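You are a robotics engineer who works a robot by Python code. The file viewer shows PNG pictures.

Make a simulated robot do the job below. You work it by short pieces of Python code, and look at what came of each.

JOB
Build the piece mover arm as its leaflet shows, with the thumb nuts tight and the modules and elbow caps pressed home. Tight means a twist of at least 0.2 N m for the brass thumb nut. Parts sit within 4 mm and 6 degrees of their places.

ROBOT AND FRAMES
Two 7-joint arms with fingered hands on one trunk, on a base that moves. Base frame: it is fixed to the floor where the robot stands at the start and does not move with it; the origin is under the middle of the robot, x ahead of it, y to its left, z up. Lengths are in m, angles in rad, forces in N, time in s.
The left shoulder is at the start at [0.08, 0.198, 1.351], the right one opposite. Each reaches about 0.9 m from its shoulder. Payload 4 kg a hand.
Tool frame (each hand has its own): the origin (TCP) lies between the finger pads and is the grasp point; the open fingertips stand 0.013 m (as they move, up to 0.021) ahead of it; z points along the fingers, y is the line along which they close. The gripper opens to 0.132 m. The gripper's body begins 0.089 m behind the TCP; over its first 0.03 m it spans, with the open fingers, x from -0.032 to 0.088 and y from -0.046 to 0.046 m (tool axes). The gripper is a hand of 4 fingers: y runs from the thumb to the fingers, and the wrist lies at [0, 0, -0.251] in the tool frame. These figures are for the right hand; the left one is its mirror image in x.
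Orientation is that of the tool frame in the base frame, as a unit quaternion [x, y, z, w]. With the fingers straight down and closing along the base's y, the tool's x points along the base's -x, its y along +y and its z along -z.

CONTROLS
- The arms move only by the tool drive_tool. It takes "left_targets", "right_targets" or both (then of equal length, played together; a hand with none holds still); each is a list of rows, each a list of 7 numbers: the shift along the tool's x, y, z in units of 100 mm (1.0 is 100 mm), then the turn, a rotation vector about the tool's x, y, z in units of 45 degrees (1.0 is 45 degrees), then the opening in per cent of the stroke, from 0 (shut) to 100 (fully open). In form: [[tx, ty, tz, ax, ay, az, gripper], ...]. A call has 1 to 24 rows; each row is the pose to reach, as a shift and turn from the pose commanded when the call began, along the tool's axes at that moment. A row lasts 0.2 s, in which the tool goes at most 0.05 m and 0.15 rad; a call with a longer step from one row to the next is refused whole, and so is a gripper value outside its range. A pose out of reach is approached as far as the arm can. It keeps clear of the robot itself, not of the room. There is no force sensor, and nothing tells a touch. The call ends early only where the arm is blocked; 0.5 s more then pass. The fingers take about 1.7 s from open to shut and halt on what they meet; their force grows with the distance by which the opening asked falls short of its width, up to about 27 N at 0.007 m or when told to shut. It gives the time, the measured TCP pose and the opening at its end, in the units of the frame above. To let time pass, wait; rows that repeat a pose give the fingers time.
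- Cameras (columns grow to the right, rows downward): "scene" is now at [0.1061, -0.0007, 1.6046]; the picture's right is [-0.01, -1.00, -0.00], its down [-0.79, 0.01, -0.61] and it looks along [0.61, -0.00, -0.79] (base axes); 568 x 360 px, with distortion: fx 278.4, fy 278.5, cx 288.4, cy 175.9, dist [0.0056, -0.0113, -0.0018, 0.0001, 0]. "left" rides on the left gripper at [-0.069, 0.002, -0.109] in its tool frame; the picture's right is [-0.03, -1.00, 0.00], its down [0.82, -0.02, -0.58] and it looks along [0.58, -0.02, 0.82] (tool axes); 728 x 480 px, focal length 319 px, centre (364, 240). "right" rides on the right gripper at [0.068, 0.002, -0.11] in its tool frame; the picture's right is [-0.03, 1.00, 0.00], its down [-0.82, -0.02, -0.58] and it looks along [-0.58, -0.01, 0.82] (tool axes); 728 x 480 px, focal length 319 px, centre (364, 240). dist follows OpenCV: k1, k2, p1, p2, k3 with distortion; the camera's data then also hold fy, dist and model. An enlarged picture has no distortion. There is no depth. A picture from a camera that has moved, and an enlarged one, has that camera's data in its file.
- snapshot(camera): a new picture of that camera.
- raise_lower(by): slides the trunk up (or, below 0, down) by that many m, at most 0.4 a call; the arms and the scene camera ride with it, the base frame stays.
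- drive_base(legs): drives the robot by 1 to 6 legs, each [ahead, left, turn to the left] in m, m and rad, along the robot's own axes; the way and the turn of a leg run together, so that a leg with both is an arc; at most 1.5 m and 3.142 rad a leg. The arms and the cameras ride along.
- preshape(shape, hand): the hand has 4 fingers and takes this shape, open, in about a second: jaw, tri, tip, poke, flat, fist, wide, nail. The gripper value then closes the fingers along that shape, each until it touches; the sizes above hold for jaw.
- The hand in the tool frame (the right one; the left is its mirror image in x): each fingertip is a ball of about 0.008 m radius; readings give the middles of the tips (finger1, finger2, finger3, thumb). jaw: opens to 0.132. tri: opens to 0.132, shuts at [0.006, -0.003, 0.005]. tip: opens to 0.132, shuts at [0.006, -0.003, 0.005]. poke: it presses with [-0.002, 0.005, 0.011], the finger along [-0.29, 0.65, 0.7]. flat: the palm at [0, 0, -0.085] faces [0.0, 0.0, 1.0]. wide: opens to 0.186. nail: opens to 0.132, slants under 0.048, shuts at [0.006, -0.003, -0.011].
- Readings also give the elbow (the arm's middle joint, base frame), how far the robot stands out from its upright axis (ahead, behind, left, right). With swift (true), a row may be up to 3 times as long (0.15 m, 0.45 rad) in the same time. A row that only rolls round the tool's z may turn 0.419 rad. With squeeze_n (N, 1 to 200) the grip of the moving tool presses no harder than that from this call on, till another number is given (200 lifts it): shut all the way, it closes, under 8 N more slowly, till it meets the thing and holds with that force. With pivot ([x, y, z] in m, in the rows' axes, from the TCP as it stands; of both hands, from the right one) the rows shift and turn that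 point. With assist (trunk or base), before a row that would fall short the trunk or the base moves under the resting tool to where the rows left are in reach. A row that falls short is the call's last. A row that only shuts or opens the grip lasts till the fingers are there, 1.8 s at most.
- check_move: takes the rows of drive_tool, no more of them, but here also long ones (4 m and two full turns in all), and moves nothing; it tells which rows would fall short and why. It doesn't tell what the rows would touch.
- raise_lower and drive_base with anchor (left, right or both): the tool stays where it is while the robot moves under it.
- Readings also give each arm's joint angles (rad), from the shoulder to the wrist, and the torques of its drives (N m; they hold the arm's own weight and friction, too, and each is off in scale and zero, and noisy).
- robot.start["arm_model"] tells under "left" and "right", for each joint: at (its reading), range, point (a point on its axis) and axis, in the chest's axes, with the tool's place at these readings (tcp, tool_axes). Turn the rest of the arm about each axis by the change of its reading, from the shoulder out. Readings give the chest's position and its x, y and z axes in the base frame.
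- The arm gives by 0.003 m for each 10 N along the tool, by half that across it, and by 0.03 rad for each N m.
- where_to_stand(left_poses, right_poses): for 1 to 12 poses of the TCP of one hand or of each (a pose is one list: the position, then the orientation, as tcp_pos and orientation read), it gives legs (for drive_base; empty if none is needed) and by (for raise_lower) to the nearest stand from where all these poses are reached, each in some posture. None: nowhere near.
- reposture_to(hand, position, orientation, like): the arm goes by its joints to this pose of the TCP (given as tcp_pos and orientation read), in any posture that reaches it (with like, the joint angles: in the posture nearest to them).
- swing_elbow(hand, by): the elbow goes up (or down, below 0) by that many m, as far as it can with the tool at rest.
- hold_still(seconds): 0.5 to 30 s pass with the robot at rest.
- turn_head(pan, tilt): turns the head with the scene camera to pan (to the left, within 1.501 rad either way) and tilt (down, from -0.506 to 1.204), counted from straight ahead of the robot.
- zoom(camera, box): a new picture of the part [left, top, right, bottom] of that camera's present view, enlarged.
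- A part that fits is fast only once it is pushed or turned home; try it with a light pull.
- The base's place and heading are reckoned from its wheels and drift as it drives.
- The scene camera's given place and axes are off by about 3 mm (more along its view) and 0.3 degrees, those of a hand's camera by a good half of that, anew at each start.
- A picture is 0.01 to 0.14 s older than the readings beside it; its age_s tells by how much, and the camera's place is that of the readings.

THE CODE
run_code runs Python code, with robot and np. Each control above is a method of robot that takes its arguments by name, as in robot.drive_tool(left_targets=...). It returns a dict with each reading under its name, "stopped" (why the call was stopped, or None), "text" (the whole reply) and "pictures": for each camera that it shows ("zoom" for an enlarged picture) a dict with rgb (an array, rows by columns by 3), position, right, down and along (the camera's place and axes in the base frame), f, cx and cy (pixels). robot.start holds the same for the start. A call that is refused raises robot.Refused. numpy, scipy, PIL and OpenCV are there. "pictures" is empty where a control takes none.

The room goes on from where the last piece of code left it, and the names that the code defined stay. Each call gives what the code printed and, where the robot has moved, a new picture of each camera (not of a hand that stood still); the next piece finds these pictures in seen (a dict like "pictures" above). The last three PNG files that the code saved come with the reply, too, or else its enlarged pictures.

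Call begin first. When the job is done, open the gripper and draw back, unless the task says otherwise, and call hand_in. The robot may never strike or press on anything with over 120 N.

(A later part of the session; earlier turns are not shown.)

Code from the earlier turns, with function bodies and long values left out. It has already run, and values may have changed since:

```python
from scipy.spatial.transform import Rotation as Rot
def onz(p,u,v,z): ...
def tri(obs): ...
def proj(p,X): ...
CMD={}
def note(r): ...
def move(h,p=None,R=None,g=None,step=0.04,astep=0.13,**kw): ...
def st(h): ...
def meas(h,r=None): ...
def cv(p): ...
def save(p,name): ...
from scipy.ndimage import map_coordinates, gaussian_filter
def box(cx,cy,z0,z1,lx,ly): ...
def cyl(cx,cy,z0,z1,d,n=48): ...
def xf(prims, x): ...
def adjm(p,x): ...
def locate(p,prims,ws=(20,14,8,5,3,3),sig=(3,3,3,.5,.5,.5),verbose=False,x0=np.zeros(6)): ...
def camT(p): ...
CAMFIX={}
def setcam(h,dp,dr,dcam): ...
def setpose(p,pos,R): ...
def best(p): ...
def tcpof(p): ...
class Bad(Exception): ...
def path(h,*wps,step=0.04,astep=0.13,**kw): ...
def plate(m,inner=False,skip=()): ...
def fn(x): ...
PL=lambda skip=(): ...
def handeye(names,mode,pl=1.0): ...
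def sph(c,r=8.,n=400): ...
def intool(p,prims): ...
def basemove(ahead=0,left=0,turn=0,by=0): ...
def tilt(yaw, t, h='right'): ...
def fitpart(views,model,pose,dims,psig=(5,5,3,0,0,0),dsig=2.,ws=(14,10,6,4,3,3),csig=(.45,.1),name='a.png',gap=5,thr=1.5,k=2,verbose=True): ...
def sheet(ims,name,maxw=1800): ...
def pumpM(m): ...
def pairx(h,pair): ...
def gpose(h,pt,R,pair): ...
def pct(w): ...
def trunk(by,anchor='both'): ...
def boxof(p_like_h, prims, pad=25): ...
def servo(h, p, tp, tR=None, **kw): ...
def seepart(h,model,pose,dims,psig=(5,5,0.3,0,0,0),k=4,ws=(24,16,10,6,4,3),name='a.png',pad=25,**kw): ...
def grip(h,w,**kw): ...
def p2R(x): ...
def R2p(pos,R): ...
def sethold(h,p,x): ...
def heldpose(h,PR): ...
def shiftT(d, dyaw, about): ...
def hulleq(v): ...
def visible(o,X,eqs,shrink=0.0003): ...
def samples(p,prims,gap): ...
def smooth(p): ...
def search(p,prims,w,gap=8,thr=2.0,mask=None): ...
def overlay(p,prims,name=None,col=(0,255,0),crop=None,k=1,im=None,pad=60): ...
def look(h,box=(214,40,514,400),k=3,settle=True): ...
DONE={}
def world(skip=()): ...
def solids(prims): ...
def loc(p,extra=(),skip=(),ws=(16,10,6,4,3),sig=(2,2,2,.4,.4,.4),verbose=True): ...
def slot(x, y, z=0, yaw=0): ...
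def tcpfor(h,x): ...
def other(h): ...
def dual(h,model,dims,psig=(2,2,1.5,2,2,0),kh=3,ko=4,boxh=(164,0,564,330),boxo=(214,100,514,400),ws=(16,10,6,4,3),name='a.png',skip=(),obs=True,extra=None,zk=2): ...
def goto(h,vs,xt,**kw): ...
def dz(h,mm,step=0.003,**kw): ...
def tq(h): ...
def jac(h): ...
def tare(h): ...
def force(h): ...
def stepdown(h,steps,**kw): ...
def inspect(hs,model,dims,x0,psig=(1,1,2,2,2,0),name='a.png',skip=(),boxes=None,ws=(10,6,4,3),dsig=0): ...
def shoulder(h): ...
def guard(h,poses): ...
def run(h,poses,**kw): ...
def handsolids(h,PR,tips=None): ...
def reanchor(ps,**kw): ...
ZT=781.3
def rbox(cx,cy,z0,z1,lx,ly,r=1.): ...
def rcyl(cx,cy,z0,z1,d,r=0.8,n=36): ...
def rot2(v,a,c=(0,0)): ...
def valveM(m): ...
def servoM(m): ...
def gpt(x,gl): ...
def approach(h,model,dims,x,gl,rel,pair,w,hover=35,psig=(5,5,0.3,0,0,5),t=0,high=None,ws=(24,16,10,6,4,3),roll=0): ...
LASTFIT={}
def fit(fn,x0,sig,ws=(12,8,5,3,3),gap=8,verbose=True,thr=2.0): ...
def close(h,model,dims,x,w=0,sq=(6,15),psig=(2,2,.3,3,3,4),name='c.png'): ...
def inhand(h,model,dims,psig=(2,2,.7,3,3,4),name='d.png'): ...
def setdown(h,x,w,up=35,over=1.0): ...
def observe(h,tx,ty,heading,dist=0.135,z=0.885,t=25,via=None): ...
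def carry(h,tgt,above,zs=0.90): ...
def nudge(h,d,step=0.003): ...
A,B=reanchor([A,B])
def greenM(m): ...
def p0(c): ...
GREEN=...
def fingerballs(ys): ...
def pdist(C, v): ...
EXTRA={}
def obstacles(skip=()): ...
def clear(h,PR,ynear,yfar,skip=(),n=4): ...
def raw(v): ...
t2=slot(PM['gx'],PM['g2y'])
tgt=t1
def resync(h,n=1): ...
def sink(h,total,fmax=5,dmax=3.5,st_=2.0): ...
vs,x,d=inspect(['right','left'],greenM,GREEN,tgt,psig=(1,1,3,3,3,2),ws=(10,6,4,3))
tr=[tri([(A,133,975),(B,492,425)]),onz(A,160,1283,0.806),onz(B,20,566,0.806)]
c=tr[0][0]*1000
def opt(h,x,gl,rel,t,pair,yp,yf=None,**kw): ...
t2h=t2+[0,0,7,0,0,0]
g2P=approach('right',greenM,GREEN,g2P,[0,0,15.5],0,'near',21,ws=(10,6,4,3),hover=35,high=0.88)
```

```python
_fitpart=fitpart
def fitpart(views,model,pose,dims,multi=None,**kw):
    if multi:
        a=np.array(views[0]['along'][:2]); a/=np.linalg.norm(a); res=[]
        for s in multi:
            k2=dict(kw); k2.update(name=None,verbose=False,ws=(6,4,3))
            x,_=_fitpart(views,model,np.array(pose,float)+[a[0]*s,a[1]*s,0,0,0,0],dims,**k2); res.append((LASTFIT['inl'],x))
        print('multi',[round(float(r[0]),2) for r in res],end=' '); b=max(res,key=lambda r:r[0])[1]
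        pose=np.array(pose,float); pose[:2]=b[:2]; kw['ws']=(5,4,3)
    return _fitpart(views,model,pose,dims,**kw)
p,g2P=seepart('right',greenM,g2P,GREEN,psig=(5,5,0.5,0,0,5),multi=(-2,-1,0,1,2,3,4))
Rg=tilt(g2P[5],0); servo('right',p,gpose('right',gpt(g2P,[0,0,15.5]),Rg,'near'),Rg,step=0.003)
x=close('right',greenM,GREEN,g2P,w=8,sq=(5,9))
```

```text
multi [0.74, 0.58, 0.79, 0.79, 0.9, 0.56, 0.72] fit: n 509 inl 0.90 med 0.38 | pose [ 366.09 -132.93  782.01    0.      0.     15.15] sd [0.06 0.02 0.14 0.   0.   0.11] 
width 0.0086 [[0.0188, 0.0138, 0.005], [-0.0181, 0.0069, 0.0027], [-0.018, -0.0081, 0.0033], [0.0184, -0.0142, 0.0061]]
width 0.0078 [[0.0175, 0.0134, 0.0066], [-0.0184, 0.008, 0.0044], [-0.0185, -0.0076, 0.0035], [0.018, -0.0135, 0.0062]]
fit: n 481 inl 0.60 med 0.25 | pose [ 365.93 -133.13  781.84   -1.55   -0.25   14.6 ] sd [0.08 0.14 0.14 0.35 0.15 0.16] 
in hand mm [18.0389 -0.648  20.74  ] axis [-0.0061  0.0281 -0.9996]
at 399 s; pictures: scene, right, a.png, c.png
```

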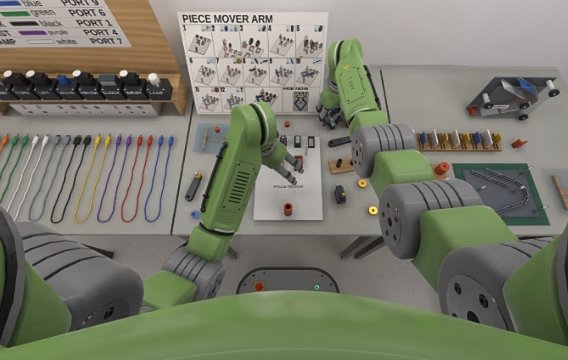

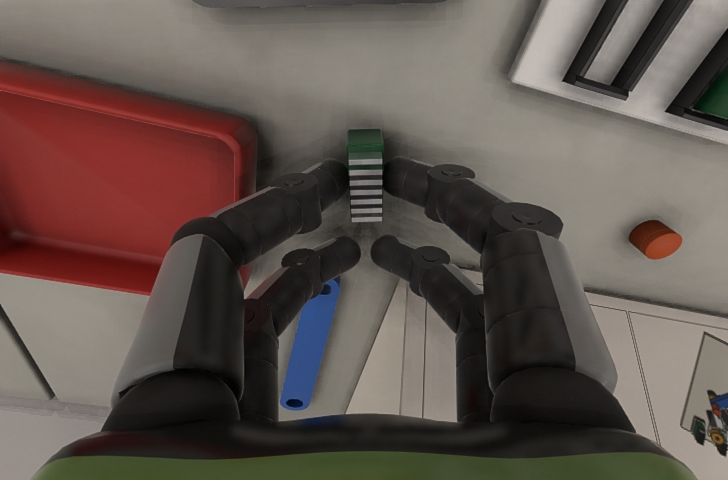

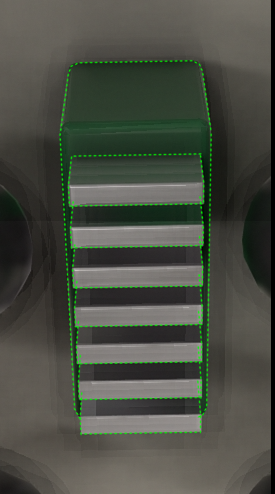

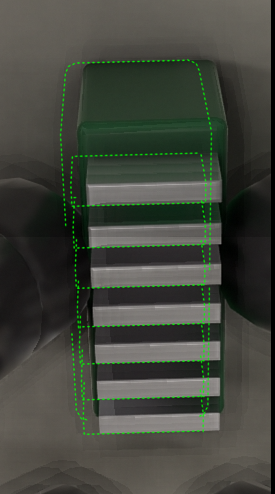

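```python
def coarse(p,prims,rad=40):
    smooth(p); S_=samples(p,prims,6)
    if S_ is None: return np.zeros(2),0
    N,U=S_[3],np.round(S_[4]).astype(int); im=np.pad(p['sm'],((rad+2,rad+2),(rad+2,rad+2),(0,0)),mode='edge'); sc=np.zeros((2*rad+1,2*rad+1))
    for n,u in zip(N,U):
        w=im[u[1]+1:u[1]+2*rad+4,u[0]+1:u[0]+2*rad+4]
        gx=w[1:-1,2:]-w[1:-1,:-2]; gy=w[2:,1:-1]-w[:-2,1:-1]
        g=np.linalg.norm(gx*n[0]+gy*n[1],axis=2); gt=np.linalg.norm(-gx*n[1]+gy*n[0],axis=2)
        sc+=np.clip((g-gt)/12,0,1)
    sc=gaussian_filter(sc,1.2)/len(N); yy,xx=np.mgrid[-rad:rad+1,-rad:rad+1]; sc*=np.exp(-0.08*(xx**2+yy**2)/rad**2)
    j,i=np.unravel_index(sc.argmax(),sc.shape); return np.array([i-rad,j-rad],float),sc.max()
def fitpart(views,model,pose,dims,rad=40,**kw):
    pose=np.array(pose,float)
    if rad:
        p=views[0]; pr=xf(model(dims),pose); d,s=coarse(p,pr,rad); c=np.vstack([v for _,v in pr]).mean(0); uv=proj(p,c)
        sh=(onz(p,*(uv+d),c[2])-c)*1000; pose[:2]+=sh[:2]
        if kw.get('verbose',True): print('coarse',sh[:2].round(1),round(s,2),end=' ')
        kw['ws']=tuple(w for w in kw.get('ws',(8,6,4,3,3)) if w<=10) or (6,4,3)
    return _fitpart(views,model,pose,dims,**kw)
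dz('right',15,step=0.005); x=inhand('right',greenM,GREEN)
```

```text
coarse [-0.3  1.3] 0.7 fit: n 488 inl 0.91 med 0.28 | pose [ 364.81 -130.83  796.04    0.69    0.78   15.18] sd [0.08 0.08 0.14 0.22 0.13 0.11] 
in hand mm [18.0753  1.595  20.9335] axis [-0.0127 -0.0144 -0.9998]
at 400 s; pictures: scene, right, d.png
```

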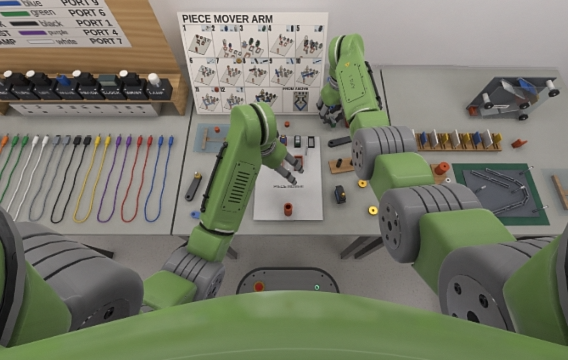

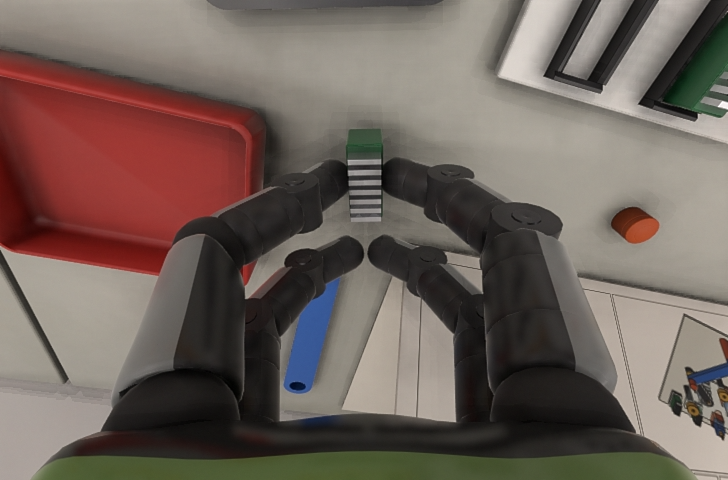

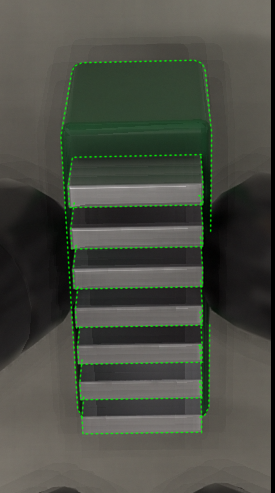

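```python
tgt=t2
dz('right',40,step=0.02); carry('right',tgt,16,zs=0.875); st('right')
vs,x=dual('right',greenM,GREEN,psig=(2,2,1,3,3,4)); print('to target',(x-tgt).round(2))
goto('right',vs,tgt+[0,0,10,0,0,0],step=0.003)
vs,x=dual('right',greenM,GREEN,psig=(2,2,1,3,3,4),name='b.png'); print('to target',(x-tgt).round(2))
```

```text
right t 405.1 pos [ 0.3124 -0.0616  0.827 ] err mm [-0.9041  1.0096  0.5181] rot err deg [ 0.2055 -0.0202 -0.0479] w 0.0094 q [-0.253, 0.347, 0.386, 0.993, 2.4, 2.119, 1.103]
fit: n 379 inl 0.91 med 0.26 |   cam right corr [-1.14 -0.35 -0.73  0.15  0.02  0.06] sd [0.15 0.17 0.12 0.07 0.05 0.06]
fit: n 1061 inl 0.93 med 0.36 |   cam left corr [ 0.13 -0.08 -0.6   0.09 -0.22  0.13] sd [0.16 0.21 0.09 0.05 0.04 0.02]
coarse [0.  0.1] 0.75 fit: n 544 inl 0.73 med 0.43 | pose [293.7  -61.61 805.66   0.24   0.73   0.1 ] sd [0.08 0.12 0.12 0.28 0.18 0.18] 
in hand mm [18.4515  1.6857 20.588 ] axis [-0.0245 -0.0144 -0.9996]
to target [-1.83 -0.24 16.36  0.24  0.73  0.17]
fit: n 386 inl 0.89 med 0.26 |   cam right corr [-0.81  0.1  -0.53  0.23  0.09 -0.04] sd [0.12 0.15 0.1  0.06 0.05 0.05]
fit: n 1054 inl 0.93 med 0.36 |   cam left corr [ 0.18 -0.14 -0.59  0.08 -0.22  0.12] sd [0.16 0.21 0.09 0.05 0.04 0.02]
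coarse [0.  0.1] 0.73 fit: n 533 inl 0.78 med 0.54 | pose [295.7  -61.38 798.65   0.07   0.69   0.41] sd [0.09 0.17 0.1  0.4  0.18 0.21] 
in hand mm [18.1406  2.0823 21.7913] axis [-0.0315 -0.0197 -0.9993]
to target [ 0.18 -0.01  9.35  0.07  0.69  0.48]
at 407 s; pictures: scene, right, a.png, b.png
```

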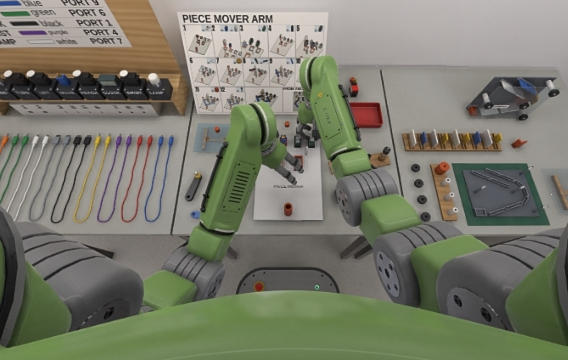

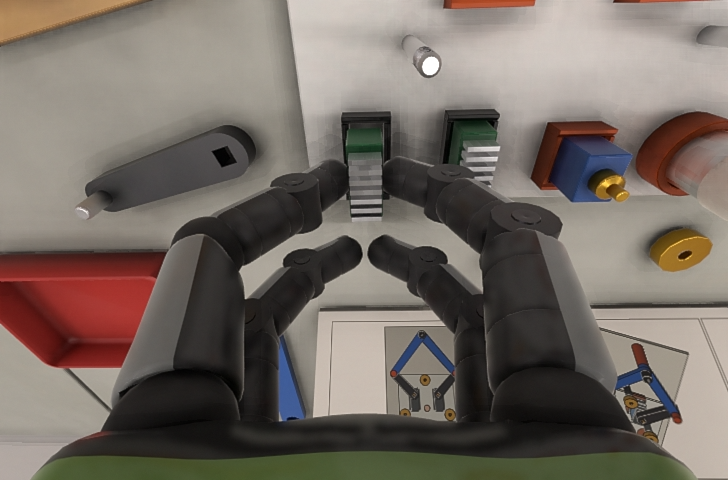

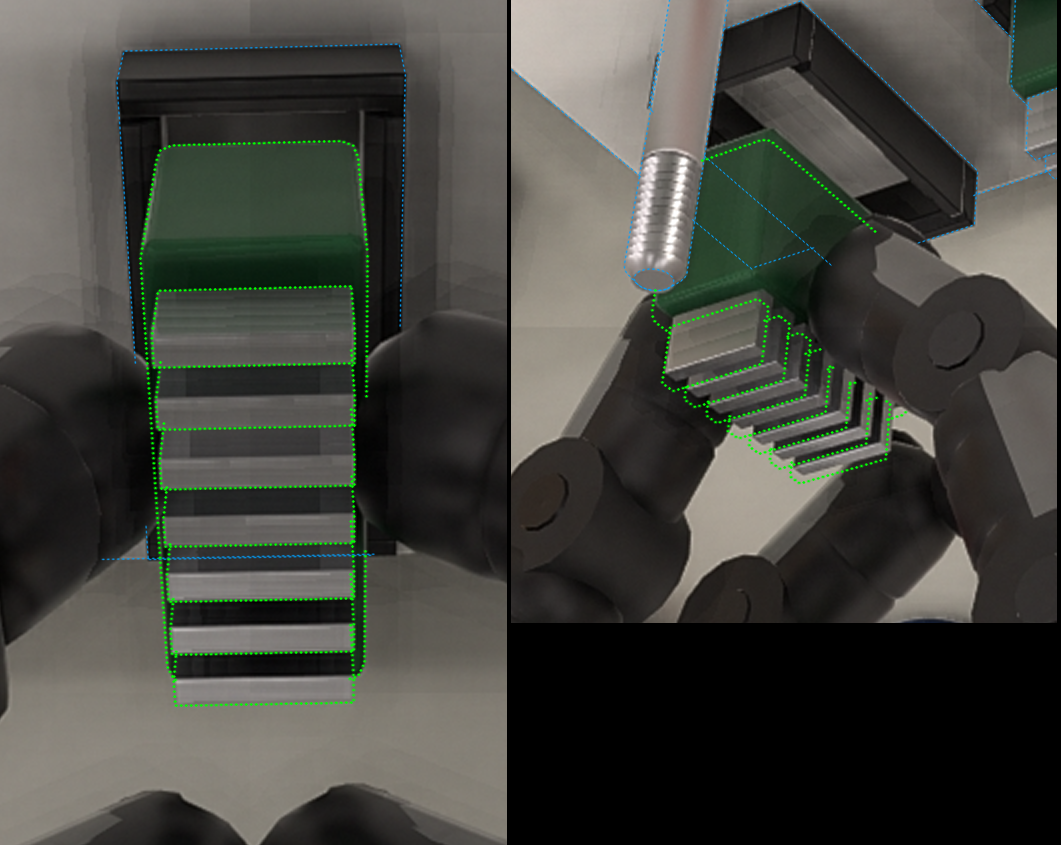

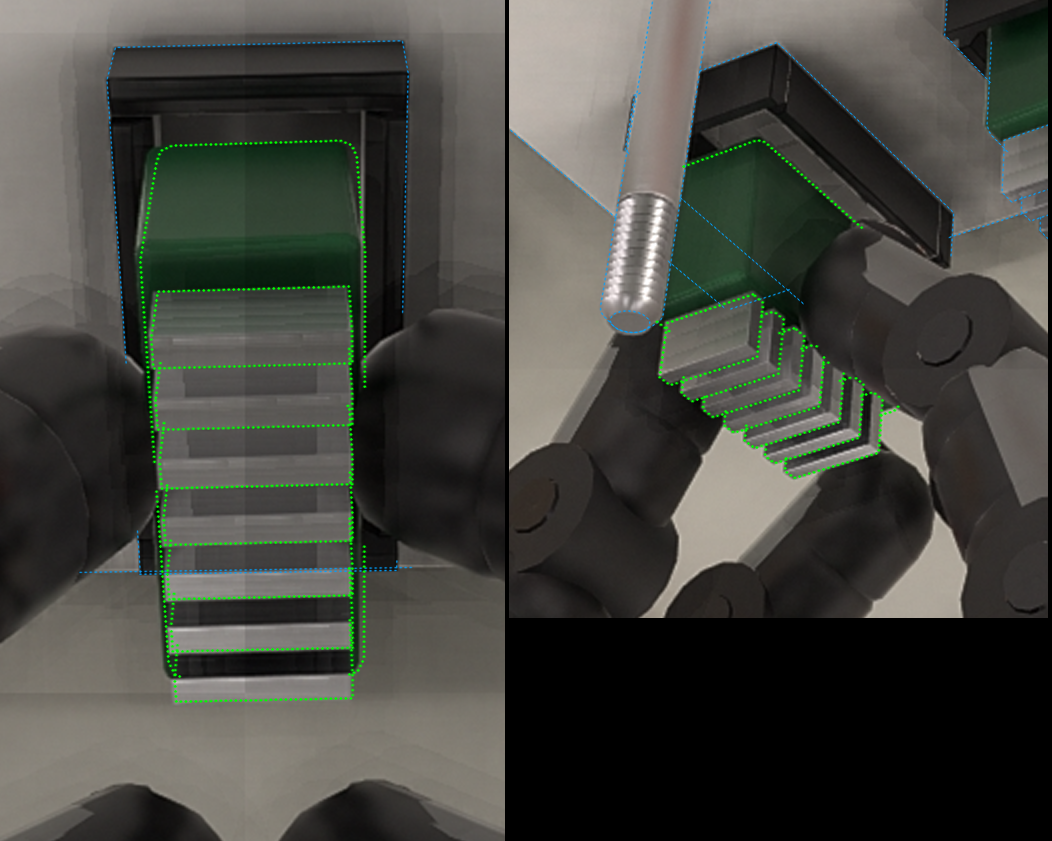

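```python
nudge('right',[-0.1,0.3,0]); note(robot.hold_still(seconds=0.5)); tare('right'); sink('right',4.5,st_=1.5)
vs,x=dual('right',greenM,GREEN,psig=(2,2,2,3,3,4),name='b.png'); print('to target',(x-tgt).round(2))
if abs(x-tgt)[2]<8 and np.abs(x-tgt)[:2].max()<0.9:
    dz('right',0.8); grip('right',19,squeeze_n=200); dz('right',35,step=0.007); grip('right',50)
    vs,x,d=inspect(['right','left'],greenM,GREEN,x,psig=(1,1,3,3,3,2),ws=(10,6,4,3)); print((x-tgt).round(2))
for rel,pair in [(0,'near'),(90,'far')]: print(opt('right',tgt,[0,0,26.7+8],rel,0,pair,5))
```

```text
1.5:lag-0.1,F1.8  3.0:lag0.3,F2.8  4.5:lag2.2,F3.8  
fit: n 383 inl 0.90 med 0.26 |   cam right corr [-0.76  0.19 -0.59  0.2   0.03 -0.  ] sd [0.11 0.14 0.09 0.06 0.04 0.05]
fit: n 1055 inl 0.93 med 0.36 |   cam left corr [ 0.15 -0.15 -0.63  0.08 -0.22  0.13] sd [0.16 0.21 0.09 0.05 0.04 0.02]
coarse [ 0.7 -0.6] 0.77 fit: n 530 inl 0.79 med 0.47 | pose [295.01 -61.05 795.86   0.96   1.67   0.08] sd [0.1  0.15 0.11 0.37 0.19 0.17] 
in hand mm [18.5396  2.0319 20.4693] axis [-0.0476 -0.0356 -0.9982]
to target [-0.51  0.32  6.56  0.96  1.67  0.15]
fit: n 496 inl 0.91 med 0.37 |   cam right corr [-0.9  -0.01 -0.41  0.2   0.04 -0.01] sd [0.15 0.2  0.11 0.06 0.05 0.04]
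fit: n 1105 inl 0.91 med 0.40 |   cam left corr [-0.36 -0.28 -0.21  0.05 -0.1   0.15] sd [0.16 0.2  0.07 0.04 0.04 0.03]
coarse [0. 0.] 0.82 fit: n 616 inl 0.80 med 0.39 | pose [294.06 -61.24 797.35   0.38   2.48   0.09] sd [0.07 0.1  0.12 0.24 0.15 0.13] 
[-1.46  0.13  8.05  0.38  2.48  0.16]
{'G1': 14.3, 'g2': 16.9, 'g1': 20.7}
{'sR': 11.4, 'g2': 16.9, 'crankA': 22.5}
at 418 s; pictures: scene, right, b.png, a.png
```

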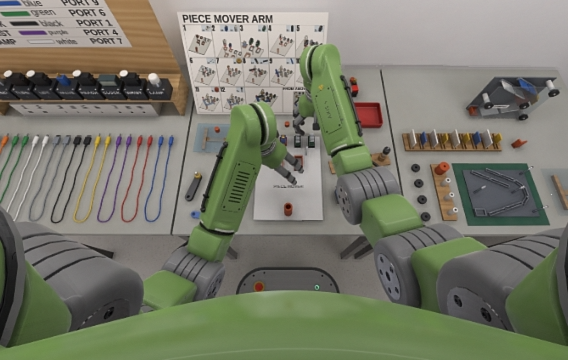

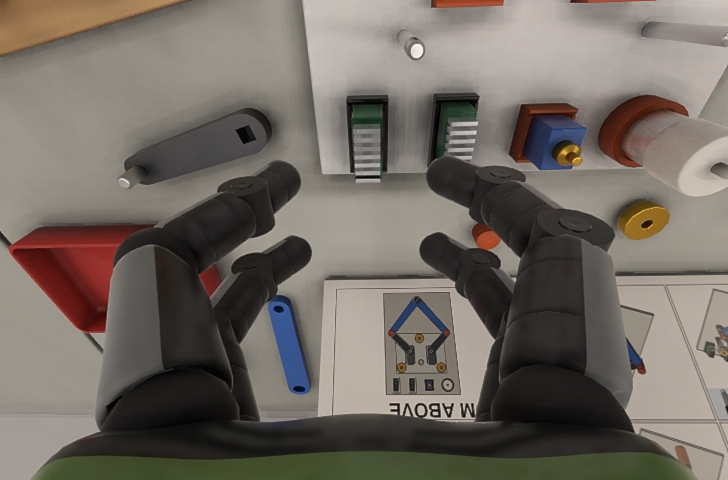

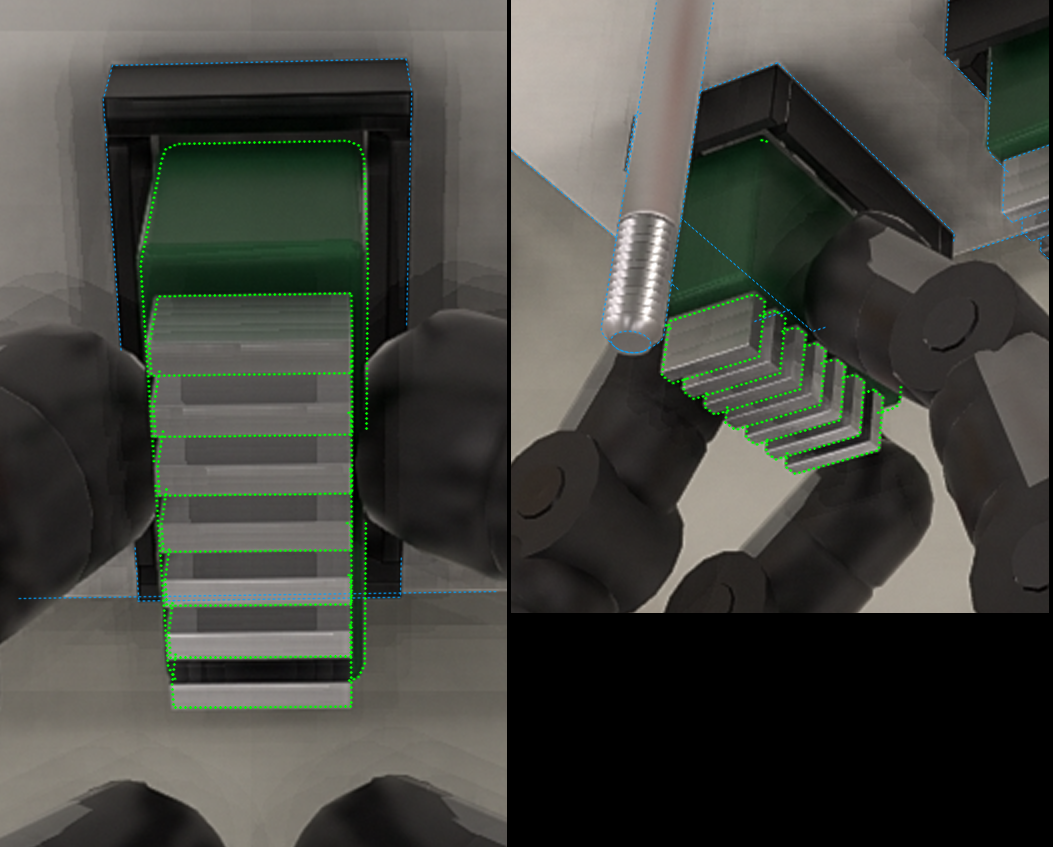

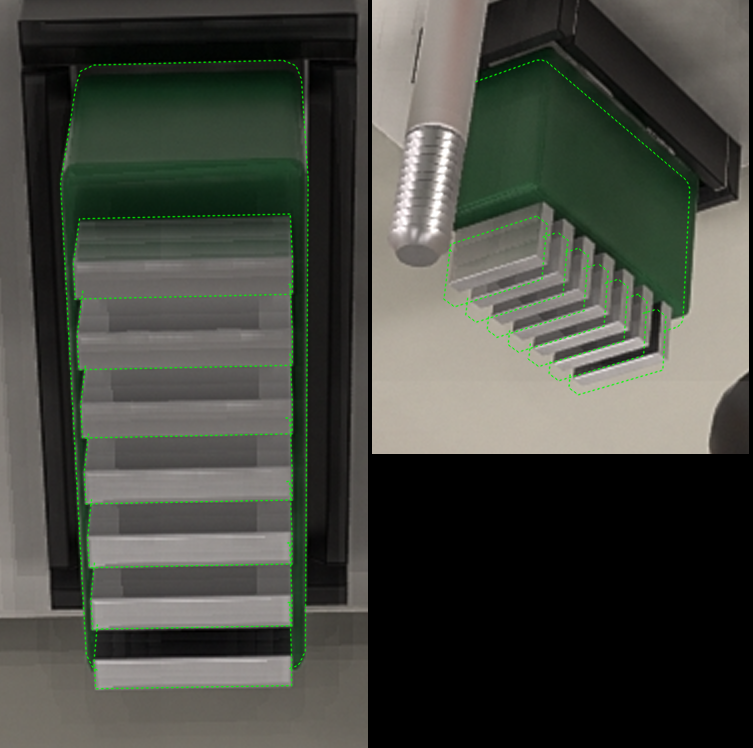

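```python
x,_=fitpart(vs,greenM,tgt+[0,0,7,0,0,0],GREEN,psig=(1,1,2,3,3,2),dsig=0,csig=(0,0),rad=0,ws=(8,6,4,3),name='b.png'); print((x-tgt).round(2))
assert np.abs(x-tgt)[:2].max()<0.9
def press(h,p,pt,Rg,pair,travel,fmax=17,w=0,extra=()):
    # pt: top of the part; p: a localised picture from where the hand is now
    off=CMD[h][0]-tcpof(p)[0]; grip(h,w)
    move(h,gpose(h,pt+[0,0,0.0095+0.012],Rg,pair)+off,Rg,step=0.008)
    q=loc(look(h,(164,0,564,330),3),extra); servo(h,q,gpose(h,pt+[0,0,0.0095+0.002],Rg,pair),Rg,step=0.004)
    note(robot.hold_still(seconds=0.5)); tare(h); sink(h,travel,fmax=fmax,st_=1.5)
    dz(h,16,step=0.004,tol=0.02); dz(h,25,step=0.01)
press('right',vs[0],gpt(x,[0,0,27]),tilt(0,0),'near',24,extra=xf(greenM(GREEN),x))
grip('right',60)
vs,x,d=inspect(['right','left'],greenM,GREEN,tgt+[0,0,.3,0,0,0],psig=(1,1,3,3,3,2),ws=(10,6,4,3)); print((x-tgt).round(2))
```

```text
fit: n 614 inl 0.81 med 0.48 | pose [294.57 -61.21 797.08   0.44   1.65   0.08] sd [0.15 0.12 0.1  0.29 0.29 0.14] 
[-0.95  0.16  7.78  0.44  1.65  0.15]
Traceback (most recent call last):
  File "code84", line 3, in <module>
    assert np.abs(x-tgt)[:2].max()<0.9
           ^^^^^^^^^^^^^^^^^^^^^^^^^^^
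AssertionError
at 418 s; pictures: b.png
```

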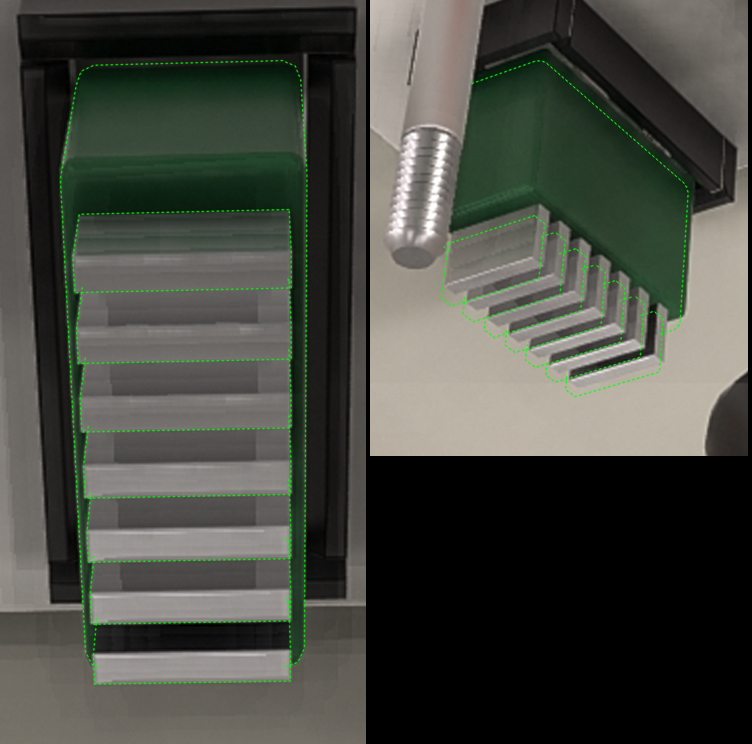

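```python
def fitpart(views,model,pose,dims,rad=40,**kw):
    pose=np.array(pose,float)
    if rad:
        pr=xf(model(dims),pose); c=np.vstack([v for _,v in pr]).mean(0); ob=[]; ss=[]
        for p in views:
            d,s=coarse(p,pr,rad if p is views[0] else min(rad,25)); ob.append((p,*(proj(p,c)+d))); ss.append(round(float(s),2))
        sh=(onz(*ob[0],c[2])-c)*1000
        if len(views)>1:
            X,e=tri(ob)
            if max(e)<0.7: sh=(X-c)*1000
            else: ss.append(('tri',e))
        pose[:3]+=sh
        if kw.get('verbose',True): print('coarse',sh.round(1),ss,end=' ')
        kw['ws']=tuple(w for w in kw.get('ws',(8,6,4,3,3)) if w<=8) or (6,4,3)
    return _fitpart(views,model,pose,dims,**kw)
x,_=fitpart(vs,greenM,tgt+[0,0,6.5,0,0,0],GREEN,psig=(1,1,2,3,3,2),dsig=0,csig=(0,0),ws=(6,4,3),name='b.png'); print((x-tgt).round(2))
```

```text
coarse [-1.7 -0.1  0. ] [0.73, 0.75, ('tri', [0.71, 0.71])] fit: n 590 inl 0.74 med 0.41 | pose [294.14 -60.93 795.02   0.93  -0.05   0.23] sd [0.15 0.13 0.1  0.33 0.3  0.15] 
[-1.38  0.44  5.72  0.93 -0.05  0.3 ]
at 418 s; pictures: b.png
```

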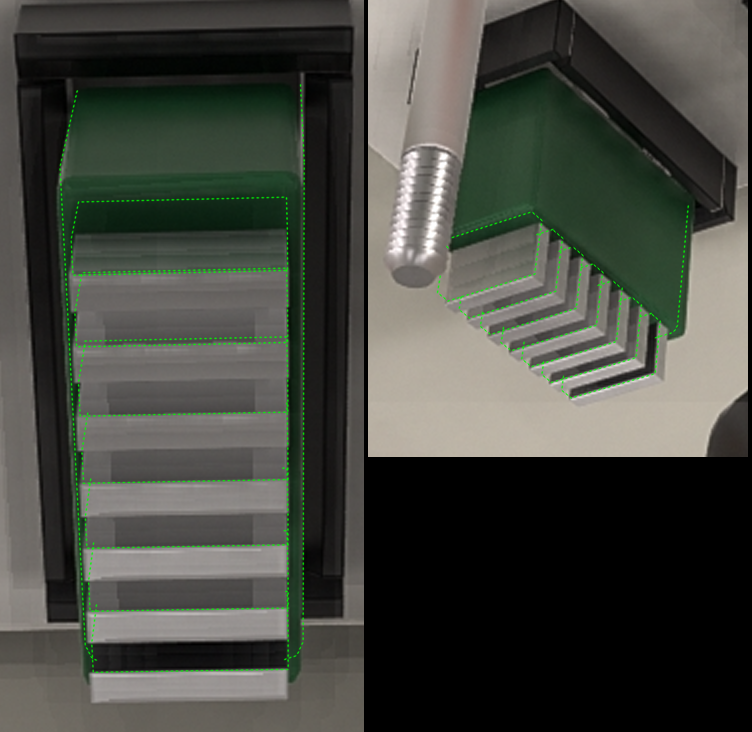

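```python
res=[]
for zz in (6,6.6,7.2):
    for uu in (-0.3,0.3,0.8):
        xx,_=_fitpart(vs,greenM,tgt+[uu,0,zz,0,0,0],GREEN,psig=(1,1,2,3,3,2),dsig=0,csig=(0,0),ws=(4,3,3),name=None,verbose=False); res.append((LASTFIT['inl'],xx))
for s,xx in sorted(res,key=lambda a:-a[0])[:4]: print(round(s,2),(xx-tgt).round(2))
x=max(res,key=lambda a:a[0])[1]; sheet([overlay(v,xf(greenM(GREEN),x),crop=True,k=2) for v in vs],'b.png')
```

```text
0.8 [-0.73  0.27  7.76  0.67  1.19  0.24]
0.78 [0.21 0.28 6.09 0.57 0.53 0.14]
0.78 [0.19 0.28 6.1  0.57 0.58 0.12]
0.78 [0.19 0.28 6.1  0.57 0.58 0.11]
at 418 s; pictures: b.png
```

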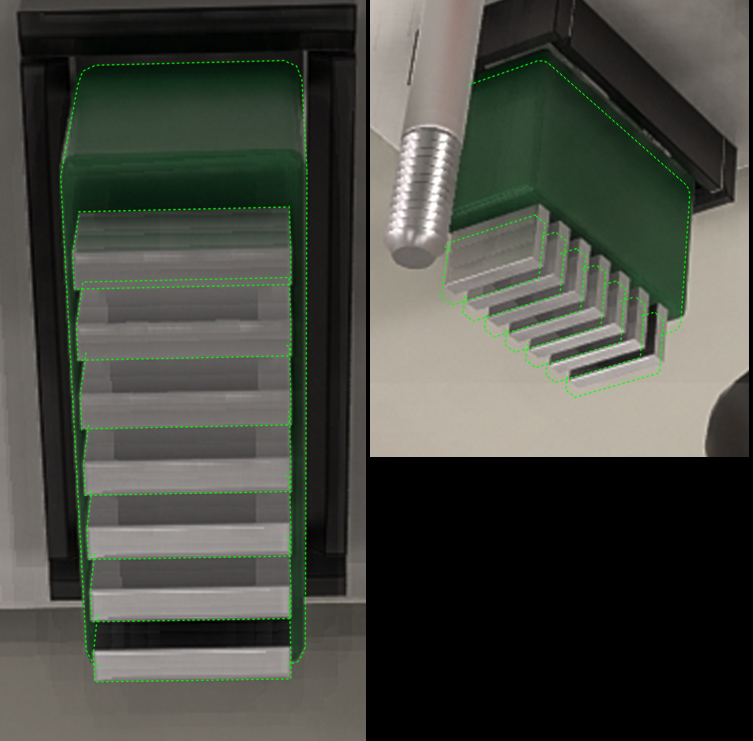

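```python
def press(h,p,pt,Rg,pair,travel,fmax=17,w=0,extra=()):
    off=CMD[h][0]-tcpof(p)[0]; grip(h,w)
    move(h,gpose(h,pt+[0,0,0.0095+0.012],Rg,pair)+off,Rg,step=0.008)
    q=loc(look(h,(164,0,564,330),3),extra); servo(h,q,gpose(h,pt+[0,0,0.0095+0.002],Rg,pair),Rg,step=0.004)
    note(robot.hold_still(seconds=0.5)); tare(h); sink(h,travel,fmax=fmax,st_=1.5)
    dz(h,16,step=0.004,tol=0.02); dz(h,25,step=0.01)
x=tgt+[0,0.2,6.8,0,0,0]
press('right',vs[0],gpt(x,[0,0,27]),tilt(0,0),'near',24,extra=xf(greenM(GREEN),x))
grip('right',60)
vs,x,d=inspect(['right','left'],greenM,GREEN,tgt+[0,0,.3,0,0,0],psig=(1,1,3,3,3,2),ws=(10,6,4,3)); print((x-tgt).round(2))
```

```text
fit: n 484 inl 0.90 med 0.33 |   cam right corr [-0.43 -0.66 -0.21  0.11  0.03 -0.02] sd [0.22 0.2  0.15 0.07 0.07 0.06]
1.5:lag-0.2,F0.7  3.0:lag0.1,F1.1  4.5:lag1.7,F3.2  6.0:lag3.0,F5.7  7.5:lag3.8,F6.9  9.0:lag3.0,F7.5  10.5:lag4.9,F9.6  12.0:lag6.1,F10.9  13.5:lag5.4,F9.4  15.0:lag6.5,F11.3  16.5:lag6.5,F13.6  18.0:lag7.8,F17.2  
fit: n 551 inl 0.86 med 0.37 |   cam right corr [-0.4   0.67 -0.03  0.29 -0.04 -0.05] sd [0.2  0.22 0.13 0.07 0.06 0.04]
fit: n 1106 inl 0.90 med 0.39 |   cam left corr [-0.34 -0.8   0.01  0.05 -0.1   0.15] sd [0.16 0.2  0.07 0.04 0.04 0.03]
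coarse [ 0.2  0.2 -0.3] [0.73, 0.71] fit: n 595 inl 0.73 med 0.47 | pose [295.85 -61.07 789.6    0.01  -0.61  -0.12] sd [0.15 0.15 0.09 0.4  0.33 0.18] 
[ 0.33  0.3   0.3   0.01 -0.61 -0.05]
at 435 s; pictures: scene, right, a.png
```

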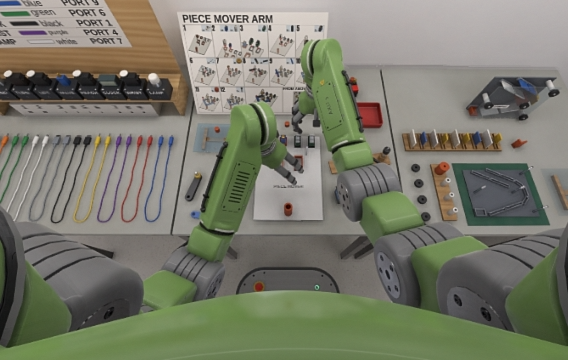

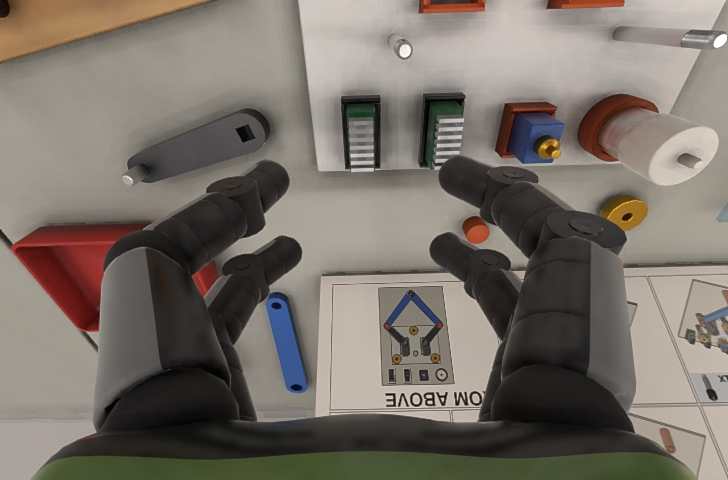

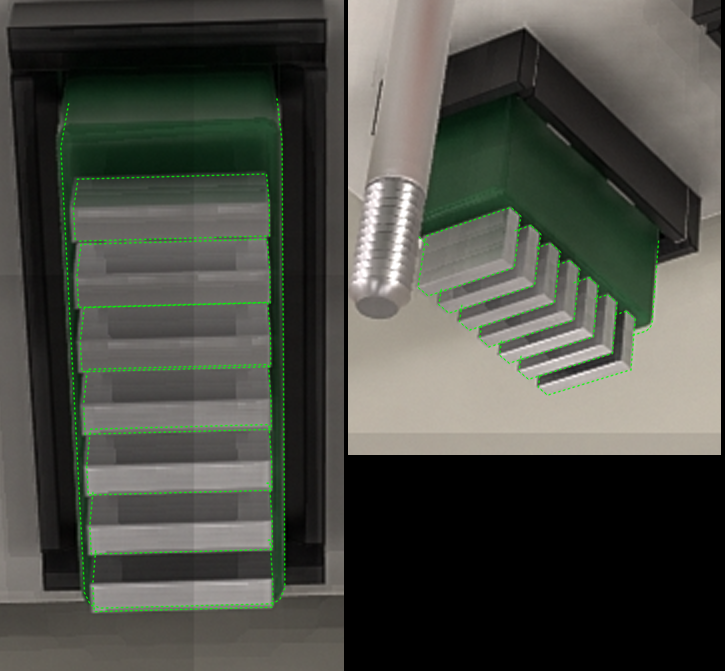

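```python
DONE['G2']=(greenM,GREEN,x)
path('right',([0.29,-0.10,0.91],None,100),([0.17,-0.195,0.895],tilt(15,0),None))
A=look('right',(174,60,554,360),4)
move('right',[0.27,-0.27,0.90],tilt(125,0))
B=look('right',(174,60,554,400),4); save(A,'a.png'); save(B,'b.png'); st('right')
```

```text
right t 441.9 pos [ 0.2677 -0.2701  0.8992] err mm [-2.3459 -0.0994 -0.8   ] rot err deg [ 0.3615 -0.0243  0.0916] w 0.1311 q [0.188, -0.096, 1.173, 0.745, 2.307, 2.297, -1.627]
at 442 s; pictures: scene, right, a.png, b.png
```

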